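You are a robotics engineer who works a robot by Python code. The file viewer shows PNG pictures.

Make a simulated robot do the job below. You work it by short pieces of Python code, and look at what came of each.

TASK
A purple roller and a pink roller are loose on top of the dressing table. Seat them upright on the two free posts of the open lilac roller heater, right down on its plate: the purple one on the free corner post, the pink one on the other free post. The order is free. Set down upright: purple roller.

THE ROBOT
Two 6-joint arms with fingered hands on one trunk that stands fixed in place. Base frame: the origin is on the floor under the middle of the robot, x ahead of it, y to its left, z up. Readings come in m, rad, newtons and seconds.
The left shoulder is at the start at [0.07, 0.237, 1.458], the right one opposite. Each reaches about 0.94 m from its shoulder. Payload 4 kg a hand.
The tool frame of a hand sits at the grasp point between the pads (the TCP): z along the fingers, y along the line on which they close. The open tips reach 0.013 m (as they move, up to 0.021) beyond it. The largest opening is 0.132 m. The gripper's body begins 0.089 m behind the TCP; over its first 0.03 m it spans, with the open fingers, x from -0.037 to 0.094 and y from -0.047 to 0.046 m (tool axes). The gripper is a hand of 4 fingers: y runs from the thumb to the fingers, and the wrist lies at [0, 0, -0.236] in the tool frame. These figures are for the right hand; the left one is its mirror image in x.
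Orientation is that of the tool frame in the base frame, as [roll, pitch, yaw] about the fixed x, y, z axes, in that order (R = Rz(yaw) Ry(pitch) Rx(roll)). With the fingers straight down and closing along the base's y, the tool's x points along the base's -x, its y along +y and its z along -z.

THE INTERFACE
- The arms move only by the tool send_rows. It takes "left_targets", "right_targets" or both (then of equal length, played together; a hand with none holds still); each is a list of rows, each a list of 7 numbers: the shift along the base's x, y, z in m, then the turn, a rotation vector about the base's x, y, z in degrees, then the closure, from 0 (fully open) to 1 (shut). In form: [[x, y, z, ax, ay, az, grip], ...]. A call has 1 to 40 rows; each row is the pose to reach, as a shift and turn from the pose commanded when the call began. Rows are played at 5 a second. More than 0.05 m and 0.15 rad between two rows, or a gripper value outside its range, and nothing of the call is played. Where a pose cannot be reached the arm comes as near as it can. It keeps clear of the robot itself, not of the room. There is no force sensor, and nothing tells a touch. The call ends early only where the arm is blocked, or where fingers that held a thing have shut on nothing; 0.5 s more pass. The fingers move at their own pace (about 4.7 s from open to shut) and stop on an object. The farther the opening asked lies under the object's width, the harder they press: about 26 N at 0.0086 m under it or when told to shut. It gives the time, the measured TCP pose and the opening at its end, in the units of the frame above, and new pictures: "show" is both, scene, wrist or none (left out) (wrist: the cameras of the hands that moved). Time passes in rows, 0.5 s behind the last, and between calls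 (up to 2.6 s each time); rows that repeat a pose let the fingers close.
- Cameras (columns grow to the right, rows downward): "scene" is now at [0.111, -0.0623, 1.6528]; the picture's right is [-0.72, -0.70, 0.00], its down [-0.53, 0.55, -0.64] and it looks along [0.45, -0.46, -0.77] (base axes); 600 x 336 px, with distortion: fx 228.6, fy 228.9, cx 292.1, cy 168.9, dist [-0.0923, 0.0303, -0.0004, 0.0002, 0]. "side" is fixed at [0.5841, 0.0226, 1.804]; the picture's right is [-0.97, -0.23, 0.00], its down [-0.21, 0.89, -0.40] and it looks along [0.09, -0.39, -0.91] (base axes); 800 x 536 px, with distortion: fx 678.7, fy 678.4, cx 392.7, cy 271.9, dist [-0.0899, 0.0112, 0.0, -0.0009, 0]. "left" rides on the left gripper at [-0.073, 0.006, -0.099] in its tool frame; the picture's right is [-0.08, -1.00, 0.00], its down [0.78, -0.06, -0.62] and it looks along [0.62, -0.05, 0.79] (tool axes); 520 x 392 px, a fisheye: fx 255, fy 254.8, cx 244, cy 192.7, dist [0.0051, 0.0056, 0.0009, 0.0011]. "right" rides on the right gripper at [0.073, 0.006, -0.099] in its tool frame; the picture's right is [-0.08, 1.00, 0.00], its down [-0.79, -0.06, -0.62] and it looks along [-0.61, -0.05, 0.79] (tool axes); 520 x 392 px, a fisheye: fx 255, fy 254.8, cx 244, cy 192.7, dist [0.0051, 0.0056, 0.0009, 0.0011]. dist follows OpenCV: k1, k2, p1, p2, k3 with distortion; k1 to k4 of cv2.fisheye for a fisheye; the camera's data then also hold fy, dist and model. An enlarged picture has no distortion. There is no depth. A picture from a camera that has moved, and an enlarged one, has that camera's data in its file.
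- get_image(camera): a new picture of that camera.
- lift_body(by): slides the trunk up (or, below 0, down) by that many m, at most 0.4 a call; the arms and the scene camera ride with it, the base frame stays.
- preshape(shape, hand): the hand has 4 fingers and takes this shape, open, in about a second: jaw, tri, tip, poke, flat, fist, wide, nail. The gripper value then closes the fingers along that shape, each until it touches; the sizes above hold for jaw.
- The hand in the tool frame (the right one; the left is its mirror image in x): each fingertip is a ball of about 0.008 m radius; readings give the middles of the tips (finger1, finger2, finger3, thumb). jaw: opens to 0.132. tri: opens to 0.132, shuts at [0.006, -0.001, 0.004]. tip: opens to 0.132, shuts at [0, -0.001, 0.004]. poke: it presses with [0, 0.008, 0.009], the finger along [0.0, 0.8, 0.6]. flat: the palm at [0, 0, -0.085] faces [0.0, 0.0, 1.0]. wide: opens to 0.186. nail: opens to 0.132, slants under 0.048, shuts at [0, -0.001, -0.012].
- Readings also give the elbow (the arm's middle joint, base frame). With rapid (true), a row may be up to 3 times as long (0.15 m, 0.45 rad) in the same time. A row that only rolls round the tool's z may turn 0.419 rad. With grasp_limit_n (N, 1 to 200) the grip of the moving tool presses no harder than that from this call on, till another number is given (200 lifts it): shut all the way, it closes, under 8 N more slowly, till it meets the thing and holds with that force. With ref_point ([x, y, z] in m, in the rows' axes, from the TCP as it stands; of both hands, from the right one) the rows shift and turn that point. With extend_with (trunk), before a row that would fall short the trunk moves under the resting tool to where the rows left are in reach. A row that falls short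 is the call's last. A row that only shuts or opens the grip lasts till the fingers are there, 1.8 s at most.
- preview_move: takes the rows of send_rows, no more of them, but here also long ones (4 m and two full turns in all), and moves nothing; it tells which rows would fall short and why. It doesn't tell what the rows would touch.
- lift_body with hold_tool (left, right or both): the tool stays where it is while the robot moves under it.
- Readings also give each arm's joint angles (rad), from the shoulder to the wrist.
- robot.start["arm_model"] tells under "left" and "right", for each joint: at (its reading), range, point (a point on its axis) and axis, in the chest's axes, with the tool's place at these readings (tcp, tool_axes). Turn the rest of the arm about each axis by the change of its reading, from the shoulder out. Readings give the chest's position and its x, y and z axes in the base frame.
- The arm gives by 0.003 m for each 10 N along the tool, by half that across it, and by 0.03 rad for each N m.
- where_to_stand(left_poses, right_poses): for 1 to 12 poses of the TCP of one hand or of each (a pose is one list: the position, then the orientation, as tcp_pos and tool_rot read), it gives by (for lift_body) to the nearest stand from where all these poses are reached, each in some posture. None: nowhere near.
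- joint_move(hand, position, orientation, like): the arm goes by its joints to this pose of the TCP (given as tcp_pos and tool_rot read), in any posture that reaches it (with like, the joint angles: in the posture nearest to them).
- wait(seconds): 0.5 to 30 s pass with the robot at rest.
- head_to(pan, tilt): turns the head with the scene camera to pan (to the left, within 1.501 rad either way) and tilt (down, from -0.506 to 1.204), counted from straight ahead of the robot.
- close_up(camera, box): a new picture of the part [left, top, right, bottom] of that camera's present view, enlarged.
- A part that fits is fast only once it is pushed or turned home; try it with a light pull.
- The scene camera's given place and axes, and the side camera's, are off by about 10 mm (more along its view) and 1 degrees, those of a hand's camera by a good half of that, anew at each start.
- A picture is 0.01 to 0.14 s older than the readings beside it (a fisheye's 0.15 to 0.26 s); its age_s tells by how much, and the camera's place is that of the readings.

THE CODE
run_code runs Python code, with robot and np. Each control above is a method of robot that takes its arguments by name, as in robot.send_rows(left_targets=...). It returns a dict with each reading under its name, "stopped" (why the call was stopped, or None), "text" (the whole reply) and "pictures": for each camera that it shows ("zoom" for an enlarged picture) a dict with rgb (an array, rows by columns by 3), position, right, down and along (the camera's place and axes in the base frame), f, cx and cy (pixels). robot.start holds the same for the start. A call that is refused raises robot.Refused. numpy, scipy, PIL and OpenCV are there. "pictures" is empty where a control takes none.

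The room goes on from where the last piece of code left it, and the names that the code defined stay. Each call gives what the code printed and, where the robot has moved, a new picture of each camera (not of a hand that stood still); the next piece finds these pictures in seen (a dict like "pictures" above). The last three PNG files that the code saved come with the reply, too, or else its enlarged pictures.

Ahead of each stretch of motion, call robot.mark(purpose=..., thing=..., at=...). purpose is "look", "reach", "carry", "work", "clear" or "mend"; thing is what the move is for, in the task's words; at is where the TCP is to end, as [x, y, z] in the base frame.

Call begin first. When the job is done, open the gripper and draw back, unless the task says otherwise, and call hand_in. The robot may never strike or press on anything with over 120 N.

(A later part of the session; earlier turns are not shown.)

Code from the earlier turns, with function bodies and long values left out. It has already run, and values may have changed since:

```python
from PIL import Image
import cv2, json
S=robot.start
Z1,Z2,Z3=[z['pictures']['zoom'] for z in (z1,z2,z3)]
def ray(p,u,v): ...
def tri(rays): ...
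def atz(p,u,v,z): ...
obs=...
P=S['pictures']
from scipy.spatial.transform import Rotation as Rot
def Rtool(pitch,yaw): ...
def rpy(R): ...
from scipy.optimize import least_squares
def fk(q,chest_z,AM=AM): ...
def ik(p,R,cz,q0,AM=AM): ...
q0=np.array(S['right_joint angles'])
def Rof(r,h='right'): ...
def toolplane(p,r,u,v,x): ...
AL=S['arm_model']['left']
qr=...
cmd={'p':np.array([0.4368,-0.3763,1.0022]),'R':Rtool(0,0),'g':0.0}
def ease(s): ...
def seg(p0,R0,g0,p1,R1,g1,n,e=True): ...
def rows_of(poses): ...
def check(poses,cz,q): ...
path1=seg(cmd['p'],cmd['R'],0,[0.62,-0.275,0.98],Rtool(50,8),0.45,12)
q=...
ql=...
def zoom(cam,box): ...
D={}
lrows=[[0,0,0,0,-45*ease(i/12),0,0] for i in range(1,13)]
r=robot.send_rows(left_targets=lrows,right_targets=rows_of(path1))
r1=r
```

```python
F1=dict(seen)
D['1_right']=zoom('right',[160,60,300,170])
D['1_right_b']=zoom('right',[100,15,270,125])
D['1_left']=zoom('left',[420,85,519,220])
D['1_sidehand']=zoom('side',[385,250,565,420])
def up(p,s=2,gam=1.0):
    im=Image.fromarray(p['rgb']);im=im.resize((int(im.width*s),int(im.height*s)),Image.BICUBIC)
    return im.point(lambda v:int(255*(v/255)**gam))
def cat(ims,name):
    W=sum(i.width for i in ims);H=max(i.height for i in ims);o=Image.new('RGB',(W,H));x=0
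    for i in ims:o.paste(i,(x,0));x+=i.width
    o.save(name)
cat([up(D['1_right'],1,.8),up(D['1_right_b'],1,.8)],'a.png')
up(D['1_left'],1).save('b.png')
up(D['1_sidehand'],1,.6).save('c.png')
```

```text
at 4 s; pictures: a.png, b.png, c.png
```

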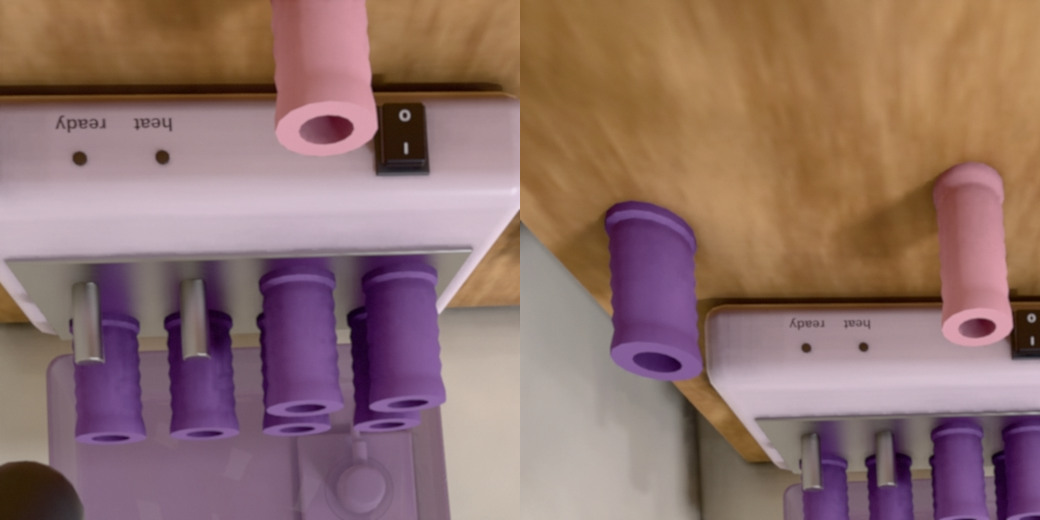

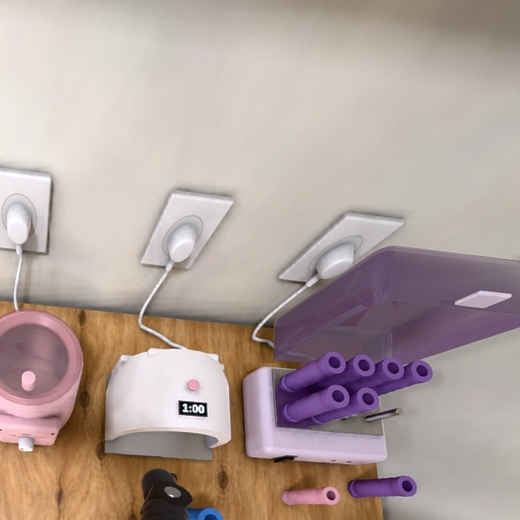

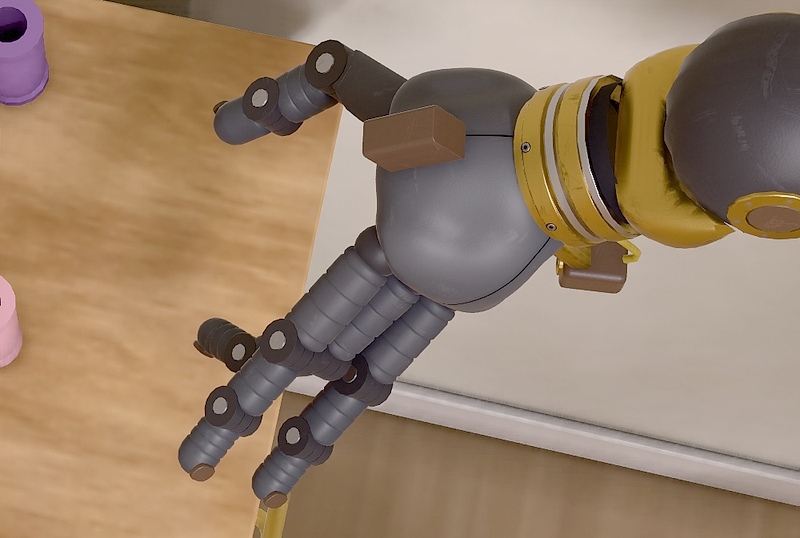

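```python
robot.mark(purpose='reach',thing='pink roller',at=[0.62,-0.275,0.98])
r=robot.lift_body(by=-0.28,hold_tool='both')
print(r['text']);r2=r
```

```text
time: 8.5
left_tcp_pos: [0.6991, 0.2356, 1.074]
left_tool_rot: [-3.137, 0.781, -3.14]
left_grip_width: 0.132
left_shape: jaw
left_fingertips: [[-0.023, 0.0739, 0.0056], [0.0006, 0.0744, 0.0059], [0.0234, 0.0752, 0.005], [-0.001, -0.0756, 0.0039]]
left_joint angles: [0.799, 0.002, 0.0, 1.869, 0.005, -1.887, 1.573]
left_elbow: [0.35, 0.2387, 0.9551]
right_tcp_pos: [0.6202, -0.276, 0.9803]
right_tool_rot: [3.139, 0.872, -3.002]
right_grip_width: 0.0729
right_shape: tip
right_fingertips: [[0.0231, 0.1024, -0.0119], [0.0002, 0.0439, 0.0051], [-0.0224, 0.1, -0.0089], [0.0002, -0.047, 0.0041]]
right_joint angles: [0.368, 0.347, 0.0, 2.18, 0.412, -1.632, -1.457]
right_elbow: [0.2219, -0.3594, 0.8766]
trunk travel left (down, up): [-0.66, 0.28]
chest position: [0.0007, 0.0008, 1.1791]
chest axes: [[1.0, 0.0, -0.0003], [0.0, 1.0, 0.0], [0.0003, 0.0, 1.0]]
head pan, tilt: [-0.799, 0.873]
at 8 s; pictures: scene, right, side
```

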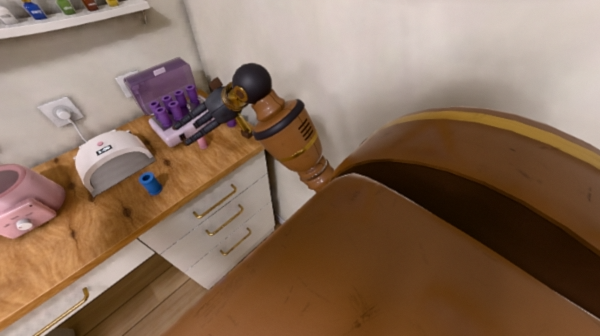

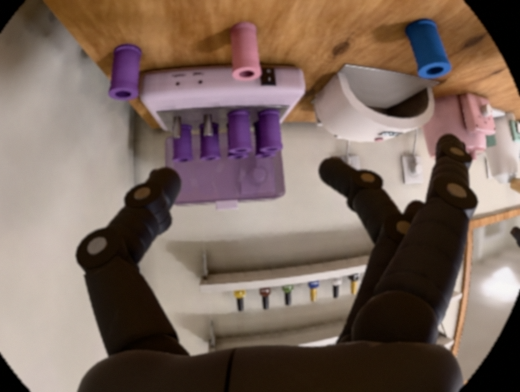

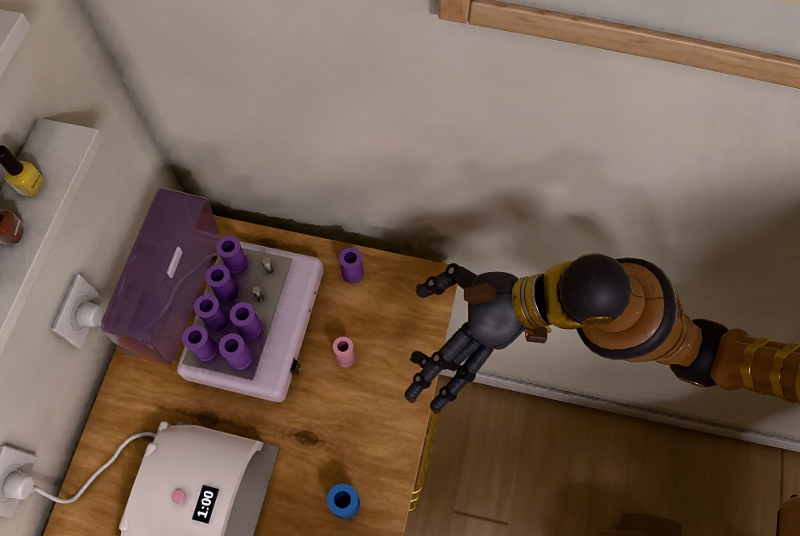

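```python
OBS=[] # (cam, state, pic, name, u, v)
def add(cam,st,pic,d):
    for k,(u,v) in d.items(): OBS.append((cam,st,pic,k,u,v))
add('side',None,Z1,{k:o[0] for k,o in obs.items()}|{'ready':(496,221),'heat':(481.5,268.5),'pc1':(435,129),'pc2':(330,455)})
add('scene',None,Z3,{k:o[2] for k,o in obs.items()}|{'ready':(370,206),'heat':(351,219)})
add('right',0,D['0_right'],dict(purple=(66,188),pink=(362,145),postA=(165,351),postB=(255,348),f3=(357.5,395),b1=(171.5,442),b2=(258,439),b3=(344.5,436),ready=(177.5,183),heat=(233,180.5),pc1=(110,263),pc2=(472,247.5)))
add('right',1,D['1_right'],dict(pink=(326.5,129),ready=(80,158.5),heat=(162.5,157),pc1=(6,260),pc2=(472,249),postA=(90,360.5),postB=(197,357),f3=(305,408),f4=(408,404),b1=(111,438),b2=(204.5,434),b3=(296.5,429),b4=(387,425)))
add('right',1,D['1_right_b'],dict(purple=(135,361.5),pink=(457,327.5),ready=(286.5,348),heat=(343.5,347)))
add('left',None,D['1_left'],dict(pink=(331,495),purple=(407,486),f4=(338,396),f3=(368,399),b4=(334,363),b3=(364,366),b2=(394,368),b1=(422,371),postA=(399,411)))
ST={0:S,1:r1}
TOOLP={'T_th':(0,-0.0465,0.004),'T_f2':(0,0.0443,0.005),'T_f3':(-0.023,0.1003,-0.0097),'T_f1':(0.023,0.1005,-0.0097)}
add('side',1,D['1_sidehand'],dict(T_th=(231,127),T_f2=(213,333),T_f3=(195,458),T_f1=(269,485)))
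add('right',1,seen['right'],dict(T_th=(164,183),T_f2=(335.5,173)))
CAMS=['side','scene','right','left']
def camR(p):
    M=np.array([p['right'],p['down'],p['along']]).T
    U,_,V=np.linalg.svd(M);return U@V
def corr(p,c):
    R=camR(p);return np.array(p['position'])+R@c[:3],R@Rot.from_rotvec(c[3:]).as_matrix()
def bundle(verbose=True):
    names=sorted({o[3] for o in OBS if not o[3].startswith('T_')});sts=sorted(ST)
    X0={n:tri([ray(o[2],o[4],o[5]) for o in OBS if o[3]==n])[0] for n in names}
    dirs=[camR(o[2]).T@ray(o[2],o[4],o[5])[1] for o in OBS]
    def unpack(x):
        C={c:x[6*i:6*i+6] for i,c in enumerate(CAMS)};k=24
        E={s:x[k+6*i:k+6*i+6] for i,s in enumerate(sts)};k+=6*len(sts)
        X={n:x[k+3*i:k+3*i+3] for i,n in enumerate(names)}
        return C,E,X
    def res(x):
        C,E,X=unpack(x);out=[];cache={}
        for (cam,st,p,n,u,v),d in zip(OBS,dirs):
            if id(p) not in cache:
                o,R=corr(p,C[cam])
                if cam=='right':
                    t=np.array(ST[st]['right_tcp_pos']);Q=Rot.from_rotvec(E[st][3:]).as_matrix()
                    o=t+E[st][:3]+Q@(o-t);R=Q@R
                cache[id(p)]=(o,R)
            o,R=cache[id(p)]
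            if n.startswith('T_'):
                Pw=np.array(ST[st]['right_tcp_pos'])+E[st][:3]+Rot.from_rotvec(E[st][3:]).as_matrix()@Rof(ST[st])@np.array(TOOLP[n]);ex=0.0008
            else: Pw=X[n];ex=0.0001
            w=R.T@(Pw-o);L=np.linalg.norm(w)
            out+=list(np.cross(w/L,d)/np.hypot(0.7/p['f'],ex/L))
        for c in CAMS:
            k=0.55 if c in('right','left') else 1
            out+=list(C[c][:3]/(0.008*k))+list(C[c][3:]/(0.013*k))
        for s in sts: out+=list(E[s][:3]/0.0005)+list(E[s][3:]/0.0015)
        zs=np.array([X[n][2] for n in('f3','f4','b1','b2','b3','b4')]);out+=list((zs-zs.mean())/0.0002)
        for a,b in(('postA','postB'),('pc1','pc2'),('ready','heat')): out.append((X[a][2]-X[b][2])/0.0002)
        return np.array(out)
    s=least_squares(res,np.r_[np.zeros(24+6*len(sts)),np.concatenate([X0[n] for n in names])],loss='soft_l1',x_scale=0.01)
    C,E,X=unpack(s.x)
    sd=unpack(np.sqrt(np.diag(np.linalg.inv(s.jac.T@s.jac))))
    if verbose:
        for c in CAMS: print(c,C[c])
        for k in sts: print(k,E[k])
        for n in names: print(n,X[n],sd[2][n])
        e=np.linalg.norm(s.fun[:3*len(OBS)].reshape(-1,3),axis=1);print('rms',np.sqrt((e**2).mean()),[(OBS[i][0],OBS[i][1],OBS[i][3],round(e[i],1)) for i in np.argsort(-e)[:5]])
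    return C,E,X
C,E,X=bundle()
```

```text
side [-0.0035 -0.0029  0.0064  0.0034 -0.0019 -0.0033]
scene [ 0.0037  0.0054  0.0073 -0.0086  0.0013 -0.001 ]
right [-0.0058  0.0002 -0.0065 -0.0024  0.0021  0.0006]
left [ 0.001  -0.0012 -0.0024  0.0014  0.0014 -0.0037]
0 [ 0.      0.0002  0.0002  0.0004 -0.0005  0.0004]
1 [-0.     -0.0002 -0.0002  0.0001  0.0004 -0.0003]
b1 [ 0.9246 -0.3528  0.9121] [0.0021 0.0016 0.0016]
b2 [ 0.9244 -0.3049  0.9121] [0.0021 0.0015 0.0016]
b3 [ 0.924 -0.257  0.912] [0.002  0.0014 0.0016]
b4 [ 0.9238 -0.2089  0.912 ] [0.002  0.0014 0.0016]
f3 [ 0.8705 -0.257   0.912 ] [0.0018 0.0013 0.0016]
f4 [ 0.8703 -0.2088  0.9121] [0.0018 0.0013 0.0016]
heat [ 0.7972 -0.3113  0.8315] [0.0018 0.0013 0.0017]
pc1 [ 0.8433 -0.3807  0.8506] [0.0019 0.0015 0.0017]
pc2 [ 0.8425 -0.1823  0.8506] [0.0019 0.0013 0.0016]
pink [ 0.7287 -0.2594  0.859 ] [0.0014 0.0011 0.0014]
postA [ 0.8702 -0.3529  0.8867] [0.0019 0.0015 0.0016]
postB [ 0.87   -0.305   0.8867] [0.0019 0.0014 0.0016]
purple [ 0.7539 -0.3997  0.8591] [0.0016 0.0014 0.0015]
ready [ 0.7973 -0.3411  0.8315] [0.0018 0.0014 0.0017]
rms 0.7517408047475358 [('right', 1, 'T_f2', np.float64(1.8)), ('side', None, 'pc1', np.float64(1.7)), ('right', 0, 'postA', np.float64(1.7)), ('scene', None, 'ready', np.float64(1.6)), ('right', 1, 'T_th', np.float64(1.4))]
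at 8 s; pictures: none, as the robot has not moved
```

```python
Rp=Rtool(50,32)
PIN=np.array([0,-0.001,0.0045])
def tcp_for(pt,R): return np.array(pt)-R@PIN
gP=tcp_for(X['pink']-[0,0,0.013],Rp)
pre=gP-Rp[:,2]*0.04
path2=seg(cmd['p'],cmd['R'],cmd['g'],pre,Rp,0.62,9)
q=check(path2,1.179,np.array(r2['right_joint angles']))
tB=tcp_for([*X['postB'][:2],0.912-0.013],Rp);Ra=Rtool(50,22);tA=tcp_for([*X['postA'][:2],0.912-0.013],Ra)
test=[(gP,Rp,.6),(gP+[0,0,.1],Rp,.6),(tB+[0,0,.05],Rp,.6),(tB,Rp,.6),(tA+[0,0,.05],Ra,.6),(tA,Ra,.6)]
check(test,1.179,q)
print(robot.preview_move(right_targets=rows_of(path2+test))['text'])
```

```text
[ 0.623 -0.275  0.976] [ 0.36  0.35  0.    2.17  0.42 -1.61 -1.47] 0.0 elb [ 0.219 -0.36   0.876] wr [ 0.444 -0.303  1.128]
[ 0.63  -0.275  0.967] [ 0.36  0.37  0.    2.13  0.46 -1.56 -1.5 ] 0.0 elb [ 0.216 -0.365  0.877] wr [ 0.452 -0.31   1.119]
[ 0.641 -0.275  0.953] [ 0.35  0.38  0.    2.07  0.52 -1.5  -1.56] 0.0 elb [ 0.213 -0.371  0.878] wr [ 0.465 -0.32   1.105]
[ 0.653 -0.276  0.936] [ 0.35  0.4   0.    2.    0.59 -1.43 -1.64] 0.0 elb [ 0.212 -0.375  0.879] wr [ 0.481 -0.332  1.088]
[ 0.666 -0.276  0.919] [ 0.36  0.4   0.    1.91  0.65 -1.38 -1.74] 0.0 elb [ 0.214 -0.377  0.881] wr [ 0.498 -0.344  1.07 ]
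[ 0.679 -0.276  0.902] [ 0.37  0.4   0.    1.82  0.72 -1.34 -1.85] 0.0 elb [ 0.219 -0.376  0.883] wr [ 0.516 -0.355  1.054]
[ 0.689 -0.276  0.888] [ 0.39  0.4   0.    1.74  0.77 -1.31 -1.95] 0.0 elb [ 0.225 -0.375  0.886] wr [ 0.531 -0.364  1.04 ]
[ 0.697 -0.277  0.878] [ 0.41  0.39  0.    1.68  0.8  -1.3  -2.02] 0.0 elb [ 0.23  -0.373  0.888] wr [ 0.542 -0.37   1.03 ]
[ 0.699 -0.277  0.875] [ 0.41  0.39  0.    1.66  0.81 -1.29 -2.04] 0.0 elb [ 0.232 -0.372  0.888] wr [ 0.546 -0.373  1.027]
[ 0.725 -0.26   0.849] [ 0.46  0.3   0.    1.54  0.75 -1.24 -2.11] 0.0 elb [ 0.249 -0.344  0.886] wr [ 0.572 -0.356  1.001]
[ 0.725 -0.26   0.949] [ 0.59  0.33  0.    1.65  0.75 -1.44 -1.98] 0.0 elb [ 0.283 -0.354  0.915] wr [ 0.572 -0.356  1.101]
[ 0.867 -0.306  0.952] [ 1.05  0.27  0.    0.8   0.73 -1.22 -2.34] 0.0 elb [ 0.384 -0.332  1.034] wr [ 0.713 -0.402  1.104]
[ 0.867 -0.306  0.902] [ 1.01  0.26  0.    0.73  0.76 -1.13 -2.42] 0.0 elb [ 0.379 -0.33   1.022] wr [ 0.713 -0.402  1.054]
[ 0.867 -0.353  0.952] [ 1.    0.31  0.    0.88  0.66 -1.17 -2.18] 0.0 elb [ 0.374 -0.347  1.023] wr [ 0.699 -0.421  1.104]
[ 0.867 -0.353  0.902] [ 0.96  0.3   0.    0.81  0.69 -1.07 -2.24] 0.0 elb [ 0.368 -0.344  1.009] wr [ 0.699 -0.421  1.054]
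every row is in reach
right fingertips at the last pose, as now bent (base frame): [[0.806, -0.267, 0.893], [0.853, -0.311, 0.9], [0.836, -0.258, 0.926], [0.887, -0.396, 0.9]]
at 8 s; pictures: scene, side
```

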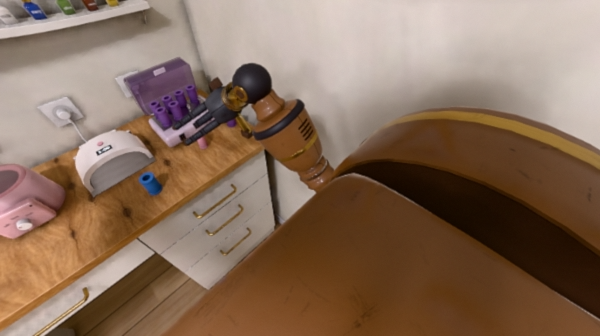

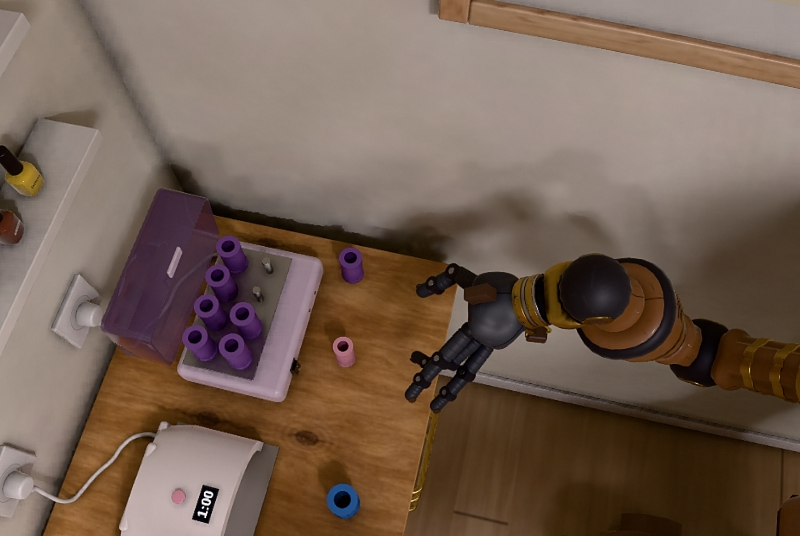

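```python
def play(poses,**kw):
    r=robot.send_rows(right_targets=rows_of(poses),**kw)
    cmd.update(p=np.array(poses[-1][0]),R=poses[-1][1],g=poses[-1][2])
    print('stopped',r['stopped'],'t',r['time'],'tcp',np.array(r['right_tcp_pos']),'err mm',(1000*(np.array(r['right_tcp_pos'])-cmd['p'])).round(1),'rot err',Rot.from_matrix(Rof(r)@cmd['R'].T).as_rotvec(degrees=True).round(2),'w',r['right_grip_width'],'\ntips',r['right_fingertips'],'chest',r['chest position'])
    return r
def proj(p,Pw,c=None):
    o,R=corr(p,np.zeros(6) if c is None else c)
    W=(np.atleast_2d(Pw)-o)@R
    K=np.array([[p['f'],0,p['cx']],[0,p.get('fy',p['f']),p['cy']],[0,0,1.]])
    if p.get('model')=='fisheye': return cv2.fisheye.projectPoints(W[:,None,:].copy(),np.zeros(3),np.zeros(3),K,np.array(p['dist']))[0][:,0]
    return cv2.projectPoints(W.copy(),np.zeros(3),np.zeros(3),K,np.array(p.get('dist',np.zeros(5))))[0][:,0]
robot.mark(purpose='reach',thing='pink roller',at=list(map(float,gP)))
r3=play(path2)
```

```text
stopped None t 10.7 tcp [ 0.6987 -0.2761  0.8743] err mm [-0.6  0.6 -0.3] rot err [ 0.09 -0.1  -0.2 ] w 0.0503 
tips [[0.023, 0.0975, -0.008], [-0.0001, 0.0315, 0.0055], [-0.024, 0.0979, -0.0084], [-0.0002, -0.0354, 0.0046]] chest [0.0009, 0.0007, 1.1791]
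at 11 s; pictures: scene, right, side
```

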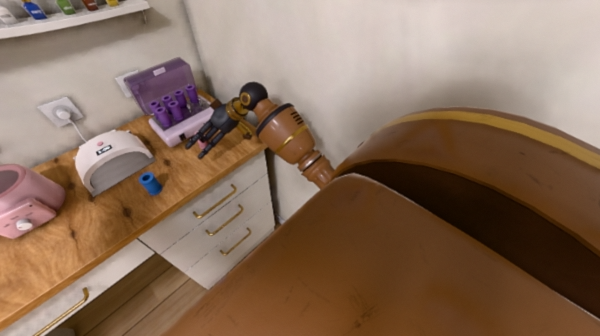

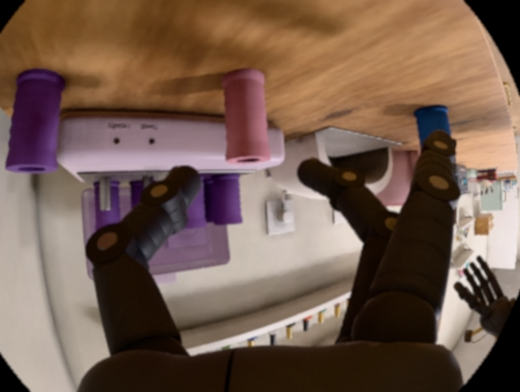

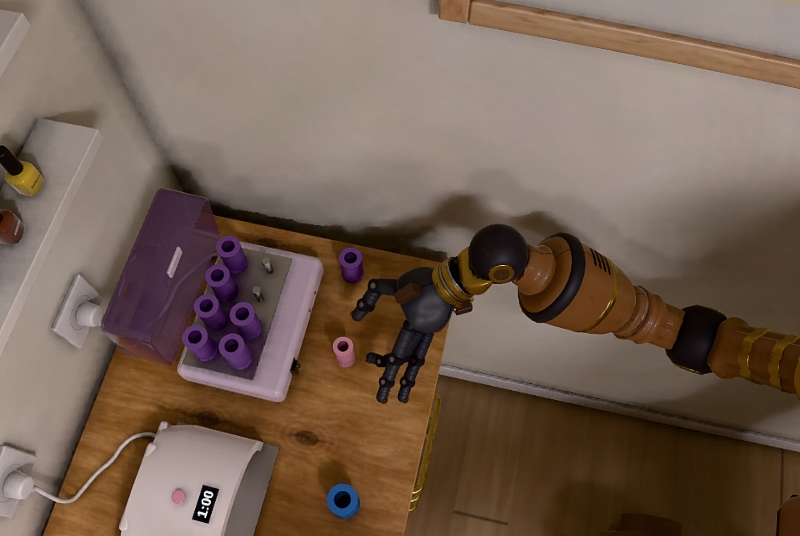

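```python
F3=dict(seen)
D['3_right']=zoom('right',[160,55,330,205])
D['3_right_b']=zoom('right',[5,100,170,230])
D['3_side']=zoom('side',[315,275,450,410])
def toolpts(r):
    t=np.array(r['right_tcp_pos']);R=Rof(r)
    return [t+R@np.array(f) for f in r['right_fingertips']]
def circle(c,rad,axis=(0,0,1),n=48):
    a=np.array(axis,float);a/=np.linalg.norm(a);u=np.cross(a,[0.3,1,0.1]);u/=np.linalg.norm(u);v=np.cross(a,u)
    t=np.linspace(0,2*np.pi,n);return np.array(c)+rad*(np.outer(np.cos(t),u)+np.outer(np.sin(t),v))
def overlay(p,cam,pts=(),curves=(),balls=(),s=1.5,gam=.7):
    im=np.array(up(p,s,gam)).copy()
    f=lambda W:((proj(p,W,C[cam])+0.5)*s-0.5)
    for w in pts:
        u=f(w)[0]
        if abs(u).max()<5000: cv2.circle(im,tuple(int(a) for a in (u*16).round()),24,(0,255,0),-1,cv2.LINE_AA,4)
    cs=list(curves)+[circle(b,0.008,b-p['position']) for b in balls]
    for cu in cs: cv2.polylines(im,[(f(cu)*16).round().astype(np.int32)],False,(0,255,255),1,cv2.LINE_AA,4)
    return Image.fromarray(im)
cur=[circle(X['pink'],.0145),circle(X['pink']-[0,0,.0615],.0145),circle(X['purple'],.0175),circle(X['purple']-[0,0,.0615],.0175)]
overlay(D['3_right'],'right',X.values(),cur,toolpts(r3),2).save('a.png')
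overlay(D['3_right_b'],'right',X.values(),cur,(),2).save('b.png')
overlay(D['3_side'],'side',X.values(),cur,toolpts(r3),1.5).save('c.png')
```

```text
at 11 s; pictures: a.png, b.png, c.png
```

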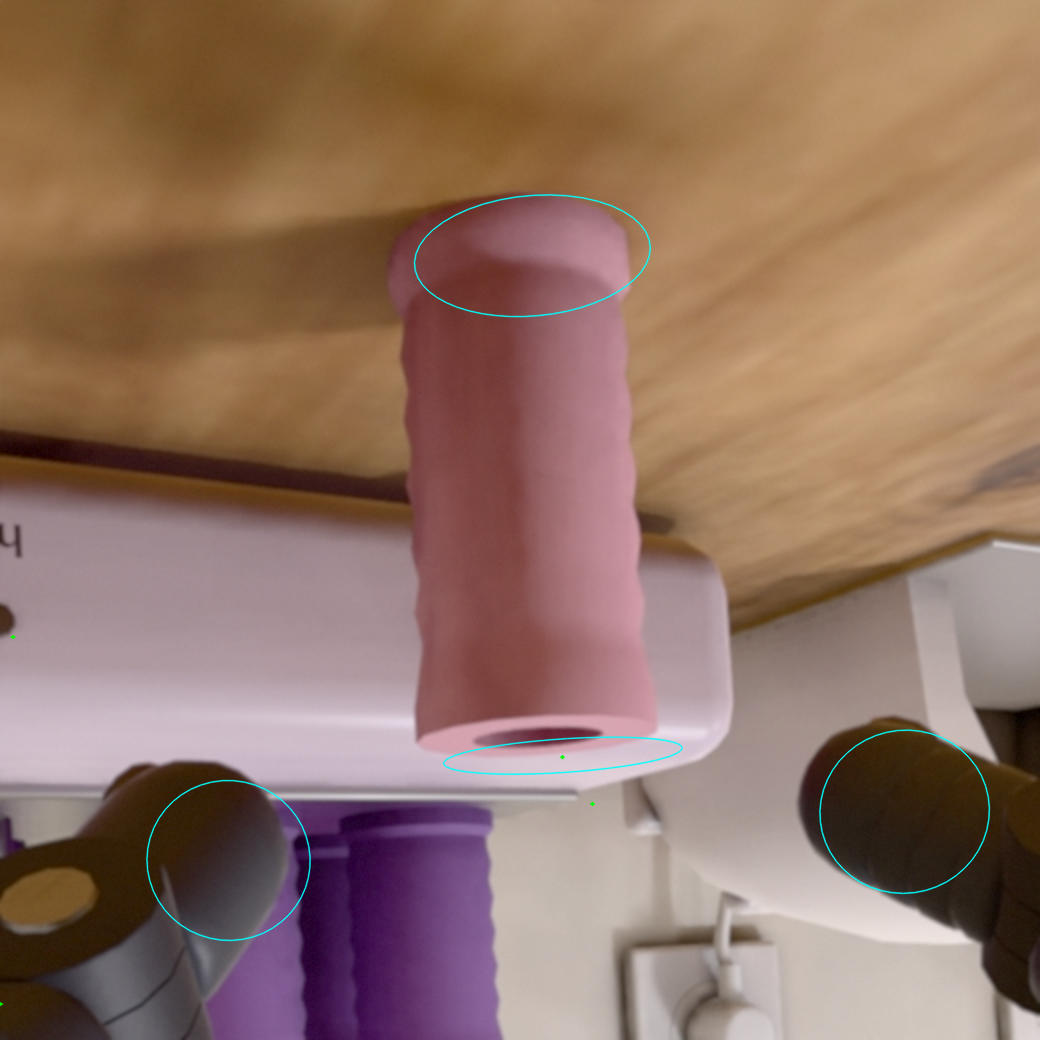

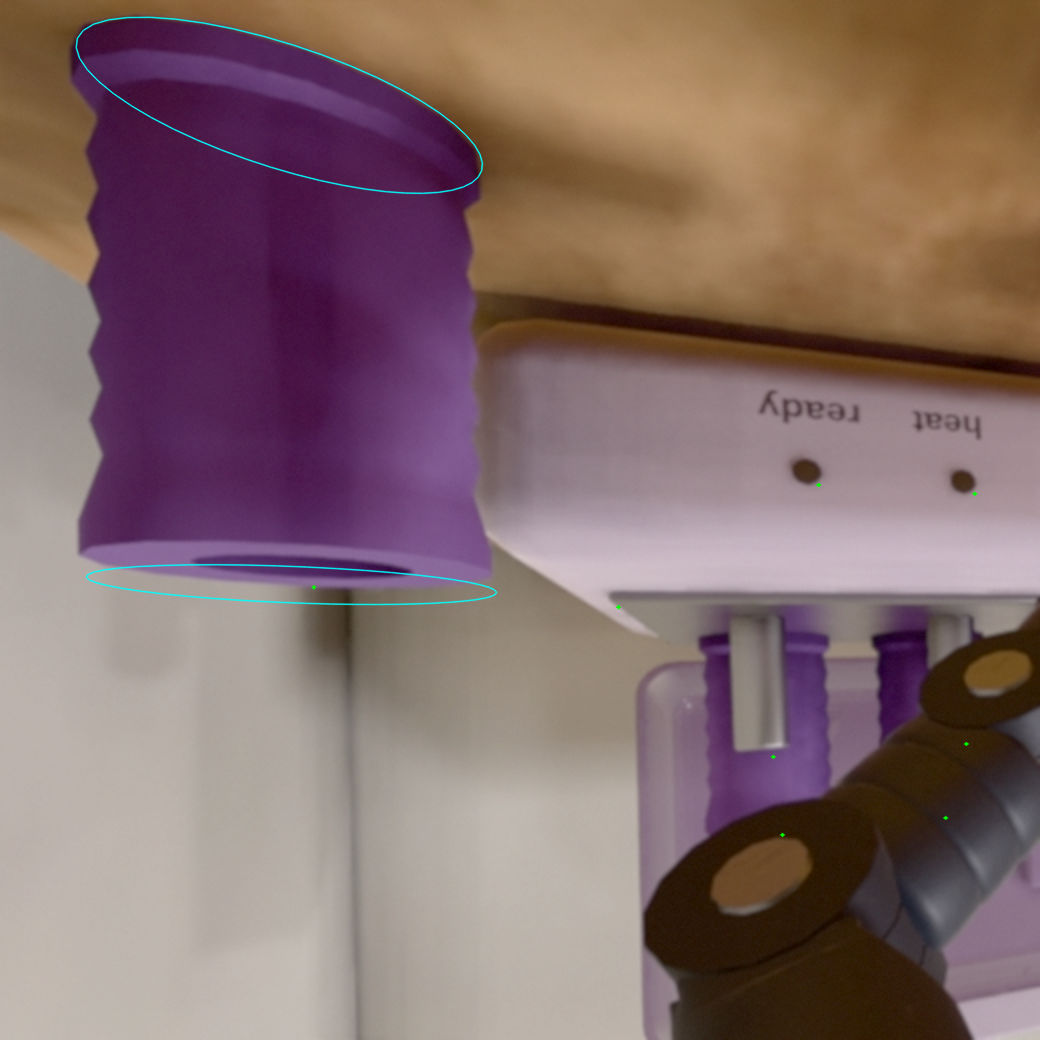

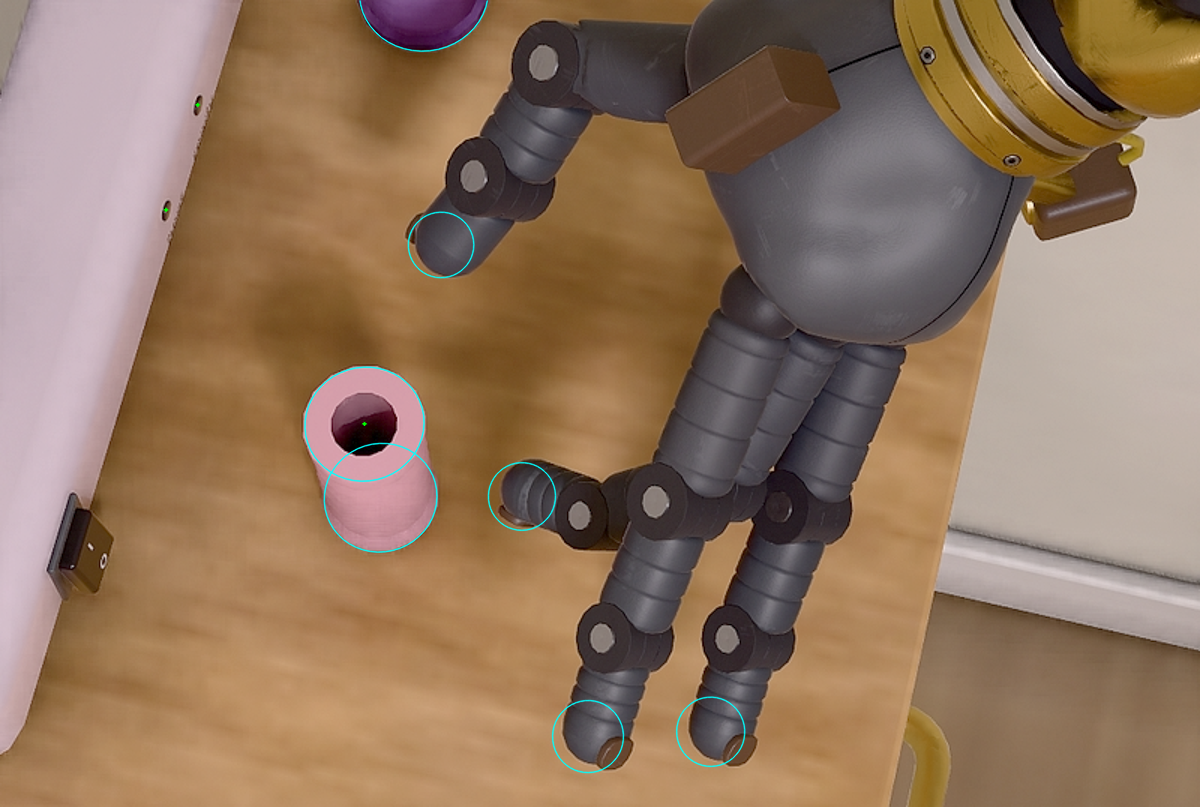

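```python
def sc(d,s): return {k:((u+.5)/s-.5,(v+.5)/s-.5) for k,(u,v) in d.items()}
ST[3]=r3
TOOLP.update(T_th3=(0,-0.0348,0.004),T_f23=(0,0.0322,0.005),T_f33=(-0.023,0.0979,-0.0083),T_f13=(0.023,0.0977,-0.0082))
add('right',3,D['3_right'],sc(dict(pink=(537,736.5),pc2=(578,797),T_th3=(208,843),T_f23=(880,806)),2))
add('right',3,D['3_right_b'],sc(dict(purple=(306,566),ready=(806,471),heat=(963,481),pc1=(610,595),postA=(762,749)),2))
add('side',3,D['3_side'],sc(dict(T_th3=(447,245),T_f23=(531,490),T_f33=(595,733),T_f13=(718,729)),1.5))
C,E,X=bundle()
cur=[circle(X['pink'],.0145),circle(X['pink']-[0,0,.06],.0145),circle(X['purple'],.0175),circle(X['purple']-[0,0,.06],.0175)]
cat([overlay(D['3_right'],'right',X.values(),cur,toolpts(r3),1.3),overlay(D['3_right_b'],'right',X.values(),cur,(),1.3)],'a.png')
```

```text
side [-0.0001 -0.0056  0.0038  0.     -0.0067 -0.0024]
scene [ 0.0022  0.007   0.0058 -0.008   0.0021  0.0004]
right [-0.0034  0.0012 -0.0065  0.0012 -0.0014  0.0004]
left [-0.0004 -0.0023 -0.0017  0.0022  0.0002 -0.0048]
0 [-0.0001 -0.      0.0002  0.0006 -0.0012 -0.0007]
1 [ 0.0005 -0.0005 -0.0014 -0.0006  0.0001 -0.0009]
3 [-0.0003  0.0008  0.0003 -0.0007  0.0007  0.0014]
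b1 [ 0.9273 -0.3528  0.91  ] [0.0014 0.0012 0.0011]
b2 [ 0.9272 -0.3047  0.91  ] [0.0014 0.0012 0.0011]
b3 [ 0.9268 -0.2565  0.9099] [0.0013 0.0012 0.0011]
b4 [ 0.9267 -0.2083  0.9099] [0.0013 0.0012 0.0011]
f3 [ 0.873  -0.2565  0.91  ] [0.0011 0.0011 0.0011]
f4 [ 0.8728 -0.208   0.91  ] [0.0012 0.0011 0.0011]
heat [ 0.7996 -0.3108  0.8288] [0.0011 0.001  0.001 ]
pc1 [ 0.8457 -0.3808  0.8482] [0.0013 0.0011 0.0011]
pc2 [ 0.845  -0.1814  0.8483] [0.0012 0.0011 0.0011]
pink [ 0.7308 -0.2584  0.8569] [0.0009 0.0009 0.0009]
postA [ 0.8727 -0.3529  0.8847] [0.0012 0.0011 0.001 ]
postB [ 0.8724 -0.3047  0.8847] [0.0012 0.0011 0.0011]
purple [ 0.7558 -0.3994  0.857 ] [0.0011 0.001  0.0009]
ready [ 0.7997 -0.3409  0.8289] [0.0011 0.001  0.001 ]
rms 0.9706088381014883 [('right', 1, 'T_f2', np.float64(3.9)), ('right', 1, 'purple', np.float64(2.6)), ('side', 1, 'T_f3', np.float64(2.0)), ('right', 3, 'T_th3', np.float64(1.9)), ('side', 3, 'T_f23', np.float64(1.8))]
at 11 s; pictures: a.png
```

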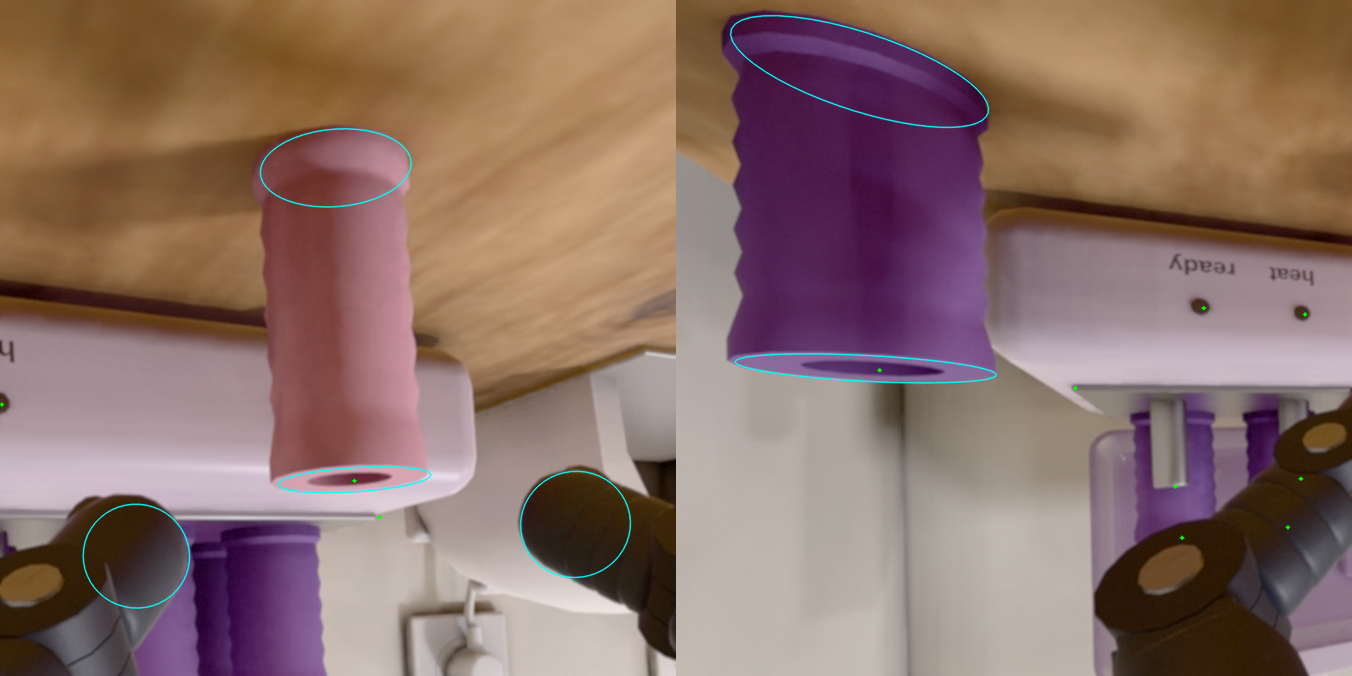

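```python
gP=tcp_for(X['pink']-[0,0,0.013],Rp)
robot.mark(purpose='reach',thing='pink roller',at=list(map(float,gP)))
r4=play(seg(cmd['p'],cmd['R'],cmd['g'],gP,Rp,0.70,5))
D['4_right']=zoom('right',[160,65,330,215])
D['4_side']=zoom('side',[285,305,419,395])
overlay(D['4_right'],'right',X.values(),cur,toolpts(r4),1.5).save('a.png')
overlay(D['4_side'],'side',list(X.values())+[X['pink']-[0,0,.013]],cur+[np.array(toolpts(r4))[[1,3]]],toolpts(r4),1.5).save('c.png')
```

```text
stopped None t 12.0 tcp [ 0.727  -0.2602  0.8471] err mm [-0.3 -0.8  0.4] rot err [ 0.09 -0.1  -0.2 ] w 0.0399 
tips [[0.0231, 0.1004, -0.0099], [0.0001, 0.0278, 0.0056], [-0.024, 0.0979, -0.0084], [0.0004, -0.0302, 0.0029]] chest [0.0008, 0.0007, 1.1791]
at 12 s; pictures: scene, right, side, a.png, c.png
```

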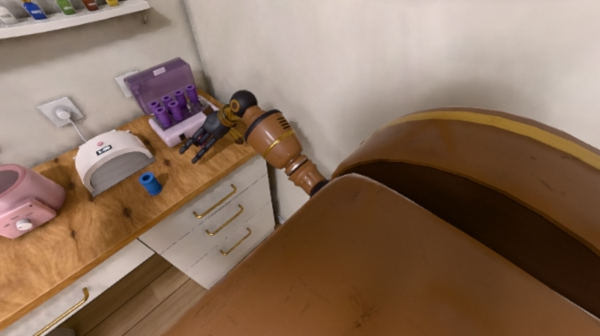

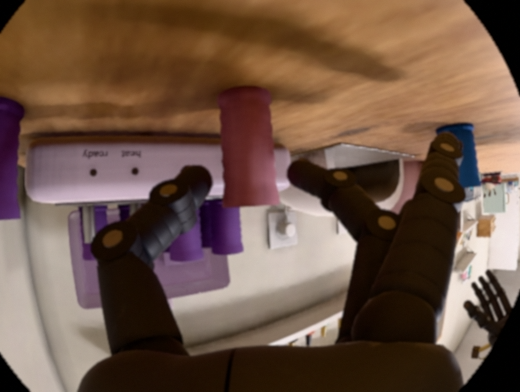

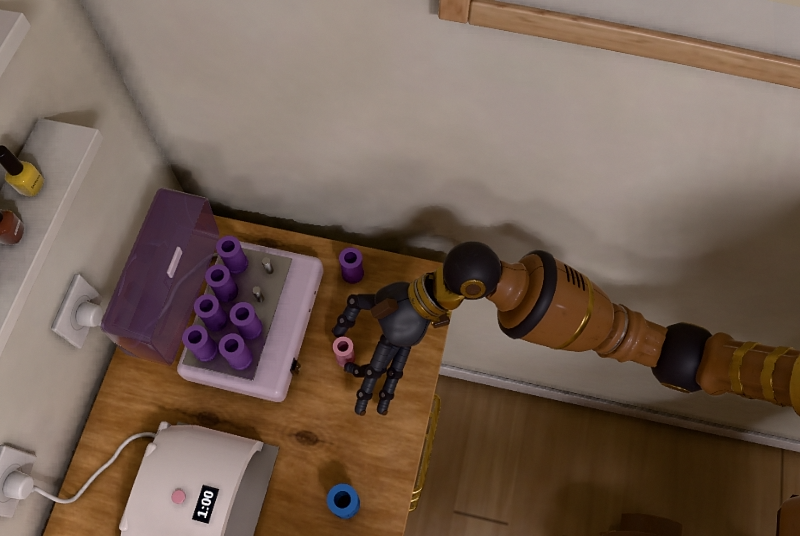

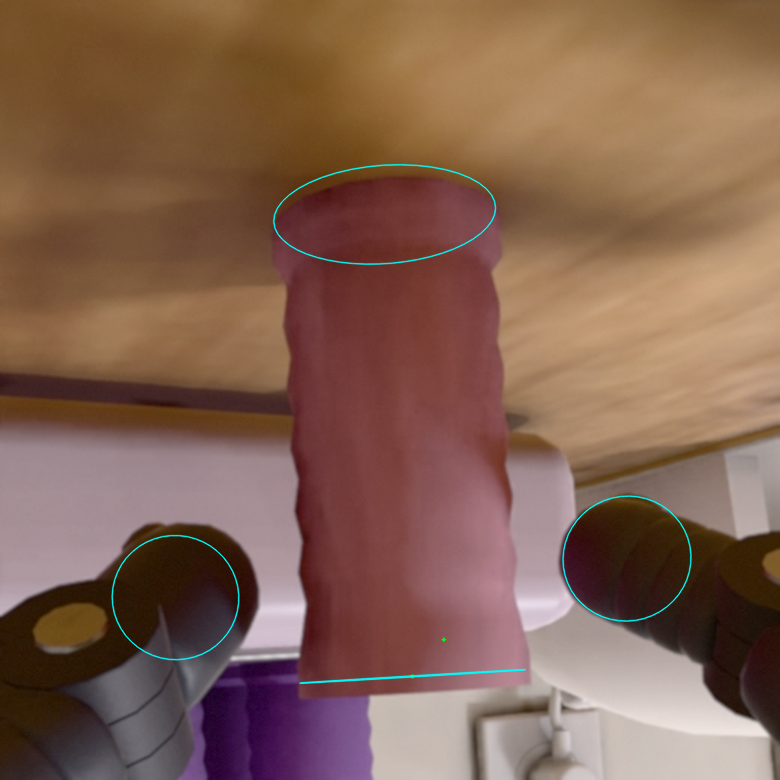

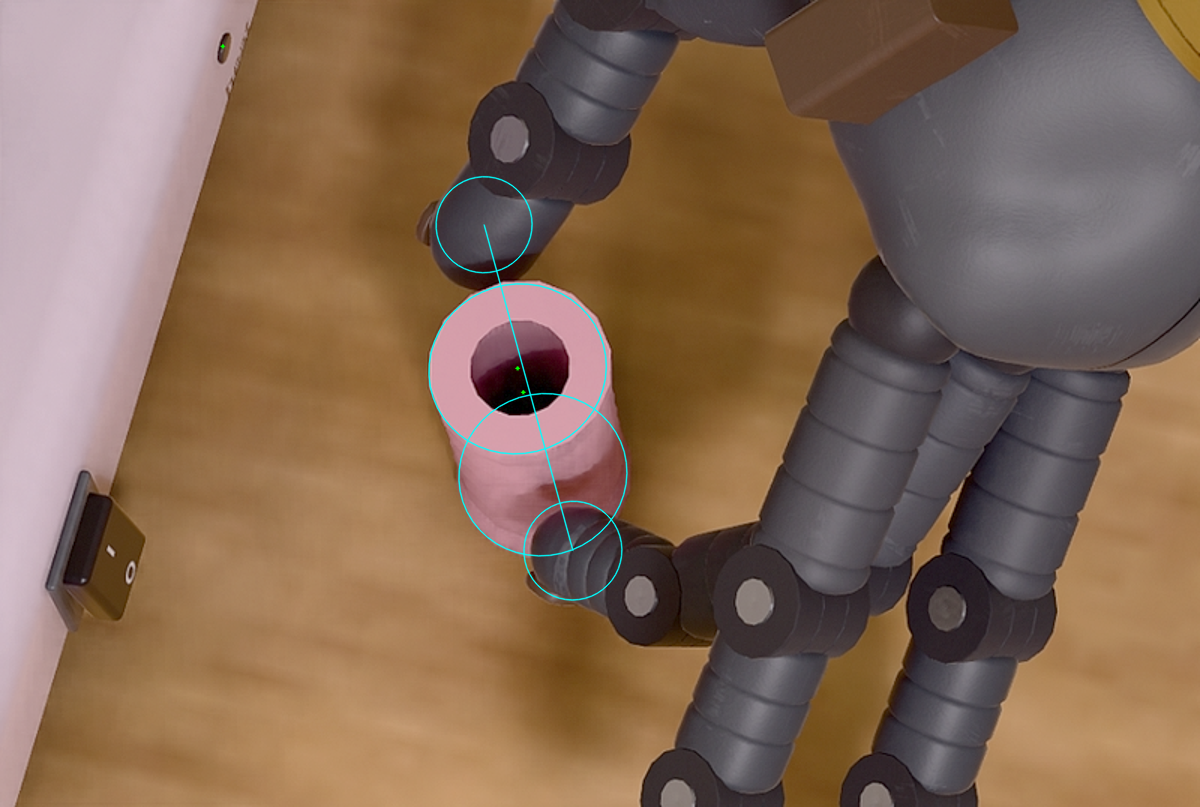

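```python
robot.mark(purpose='reach',thing='pink roller',at=list(map(float,gP)))
r5=play([(cmd['p'],Rp,1.0)],grasp_limit_n=8)
D['5_right']=zoom('right',[160,65,330,215])
D['5_side']=zoom('side',[285,305,419,395])
overlay(D['5_right'],'right',X.values(),cur,toolpts(r5),1.5).save('a.png')
overlay(D['5_side'],'side',list(X.values())+[X['pink']-[0,0,.013]],cur+[np.array(toolpts(r5))[[1,3]]],toolpts(r5),1.5).save('c.png')
```

```text
stopped None t 13.7 tcp [ 0.727  -0.2602  0.8469] err mm [-0.3 -0.8  0.2] rot err [ 0.09 -0.1  -0.2 ] w 0.0239 
tips [[0.0224, 0.0913, -0.0029], [0.0, 0.0171, 0.0045], [-0.0235, 0.0907, -0.0014], [0.0, -0.0221, 0.0031]] chest [0.0008, 0.0008, 1.1791]
at 14 s; pictures: scene, right, side, a.png, c.png
```

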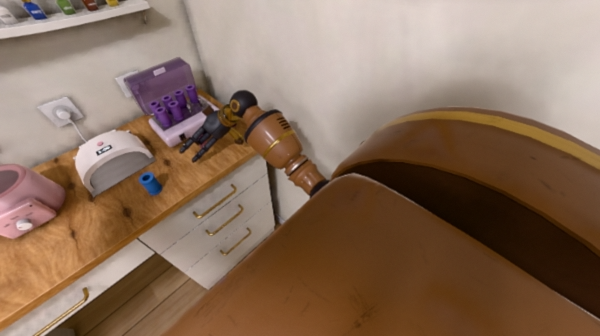

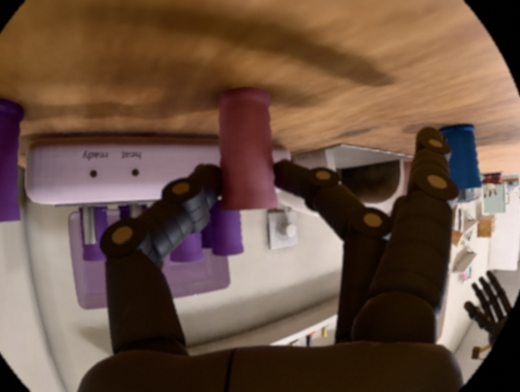

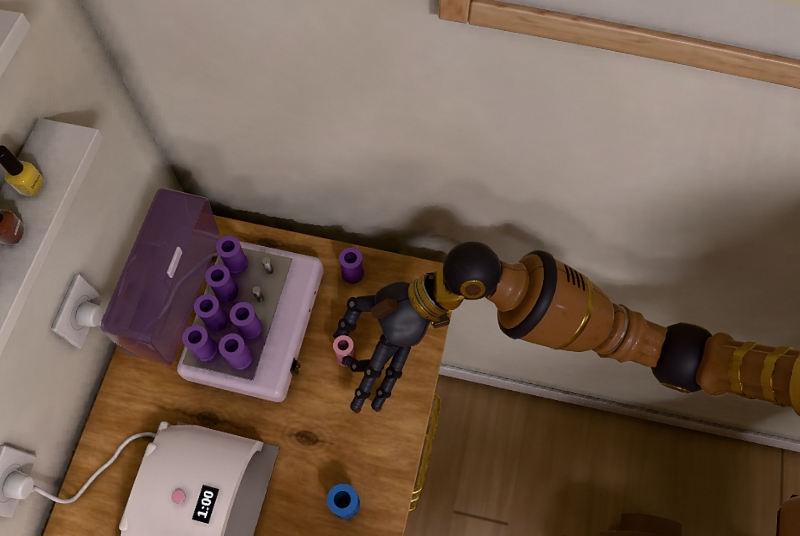

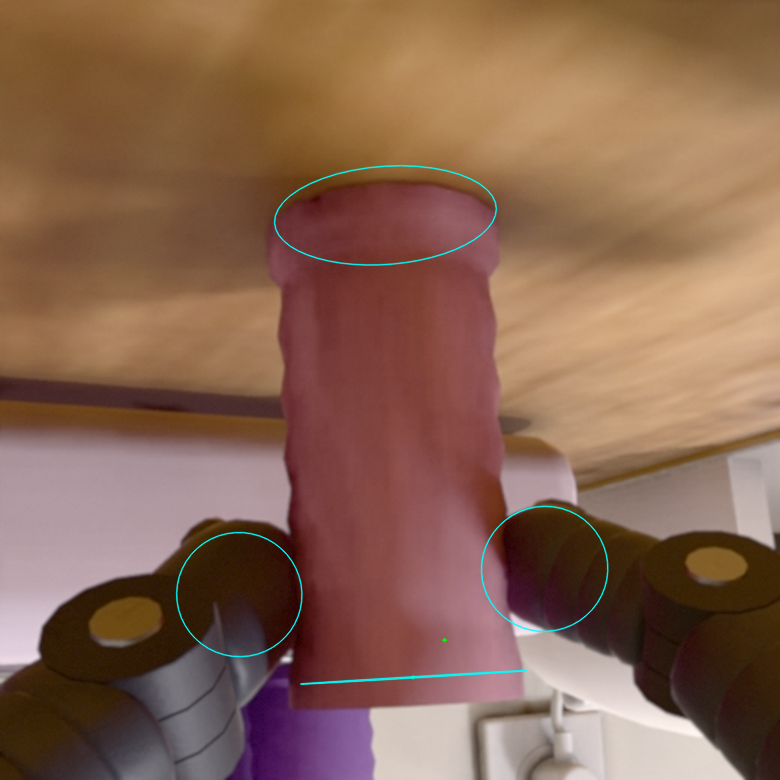

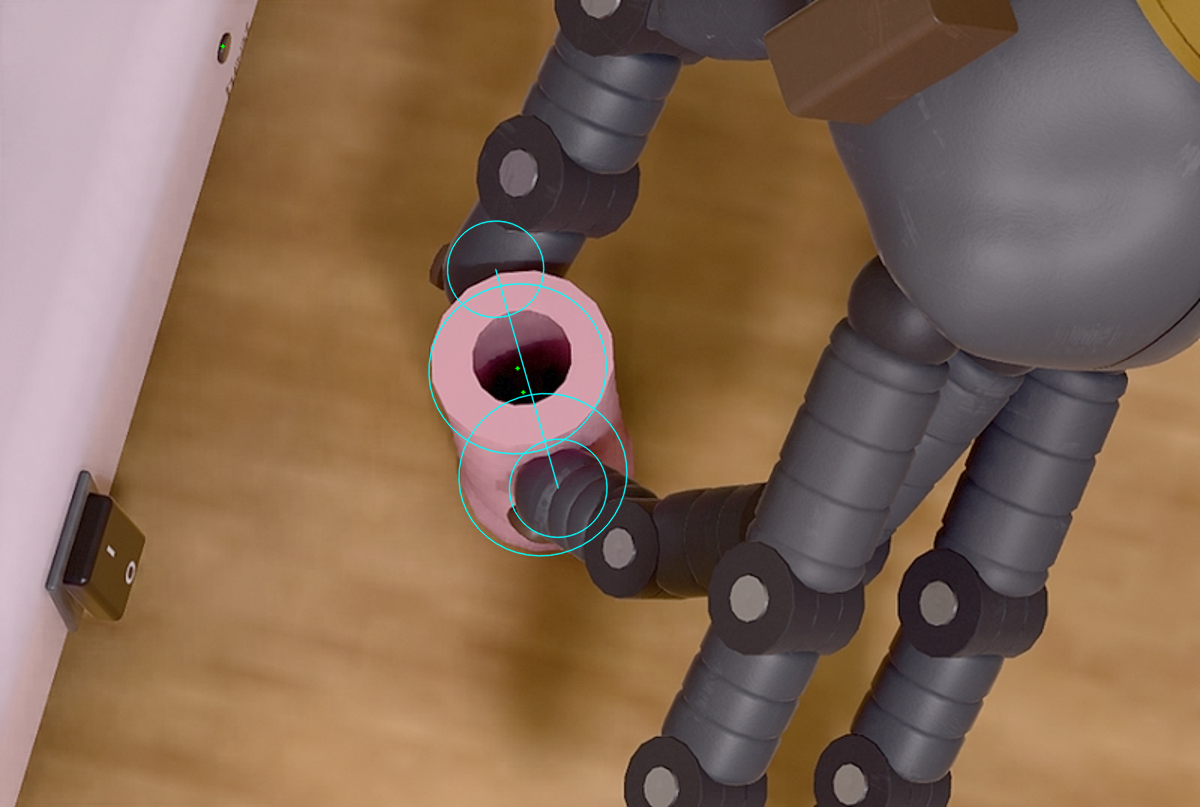

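```python
def bez(P0,P1,P2,P3,R0,R1,g0,g1,n):
    rv=Rot.from_matrix(R1@R0.T).as_rotvec();out=[]
    P0,P1,P2,P3=map(np.array,(P0,P1,P2,P3))
    for i in range(1,n+1):
        t=ease(i/n)
        out.append(((1-t)**3*P0+3*(1-t)**2*t*P1+3*(1-t)*t*t*P2+t**3*P3,Rot.from_rotvec(rv*t).as_matrix()@R0,g0+(g1-g0)*i/n))
    return out
pinkbot=X['pink']+[0.0002,-0.001,-0.0595]
hB=cmd['p']+(X['postB']+[0,0,0.009]-pinkbot)
robot.mark(purpose='carry',thing='pink roller',at=list(map(float,hB-[0,0,0.045])))
r6=play(bez(cmd['p'],cmd['p']+[0,0,.105],hB+[-.10,.015,.012],hB,Rp,Rp,1,1,16))
D['6_right']=zoom('right',[150,20,340,220])
D['6_side']=zoom('side',[172,228,322,328])
overlay(D['6_right'],'right',X.values(),(),(),2).save('a.png')
overlay(D['6_side'],'side',list(X.values()),[circle(X['postB']+[0,0,.009],.0147),circle(X['postB']+[0,0,.07],.0147)],(),1.5).save('c.png')
```

```text
stopped None t 17.3 tcp [ 0.8685 -0.3049  0.945 ] err mm [-0.3 -0.3  1.9] rot err [ 0.09 -0.03  0.36] w 0.0239 
tips [[0.0228, 0.0771, 0.003], [0.0, 0.0171, 0.0045], [-0.0228, 0.078, 0.0035], [0.0, -0.0221, 0.0031]] chest [0.0009, 0.0007, 1.1791]
at 17 s; pictures: scene, right, side, a.png, c.png
```

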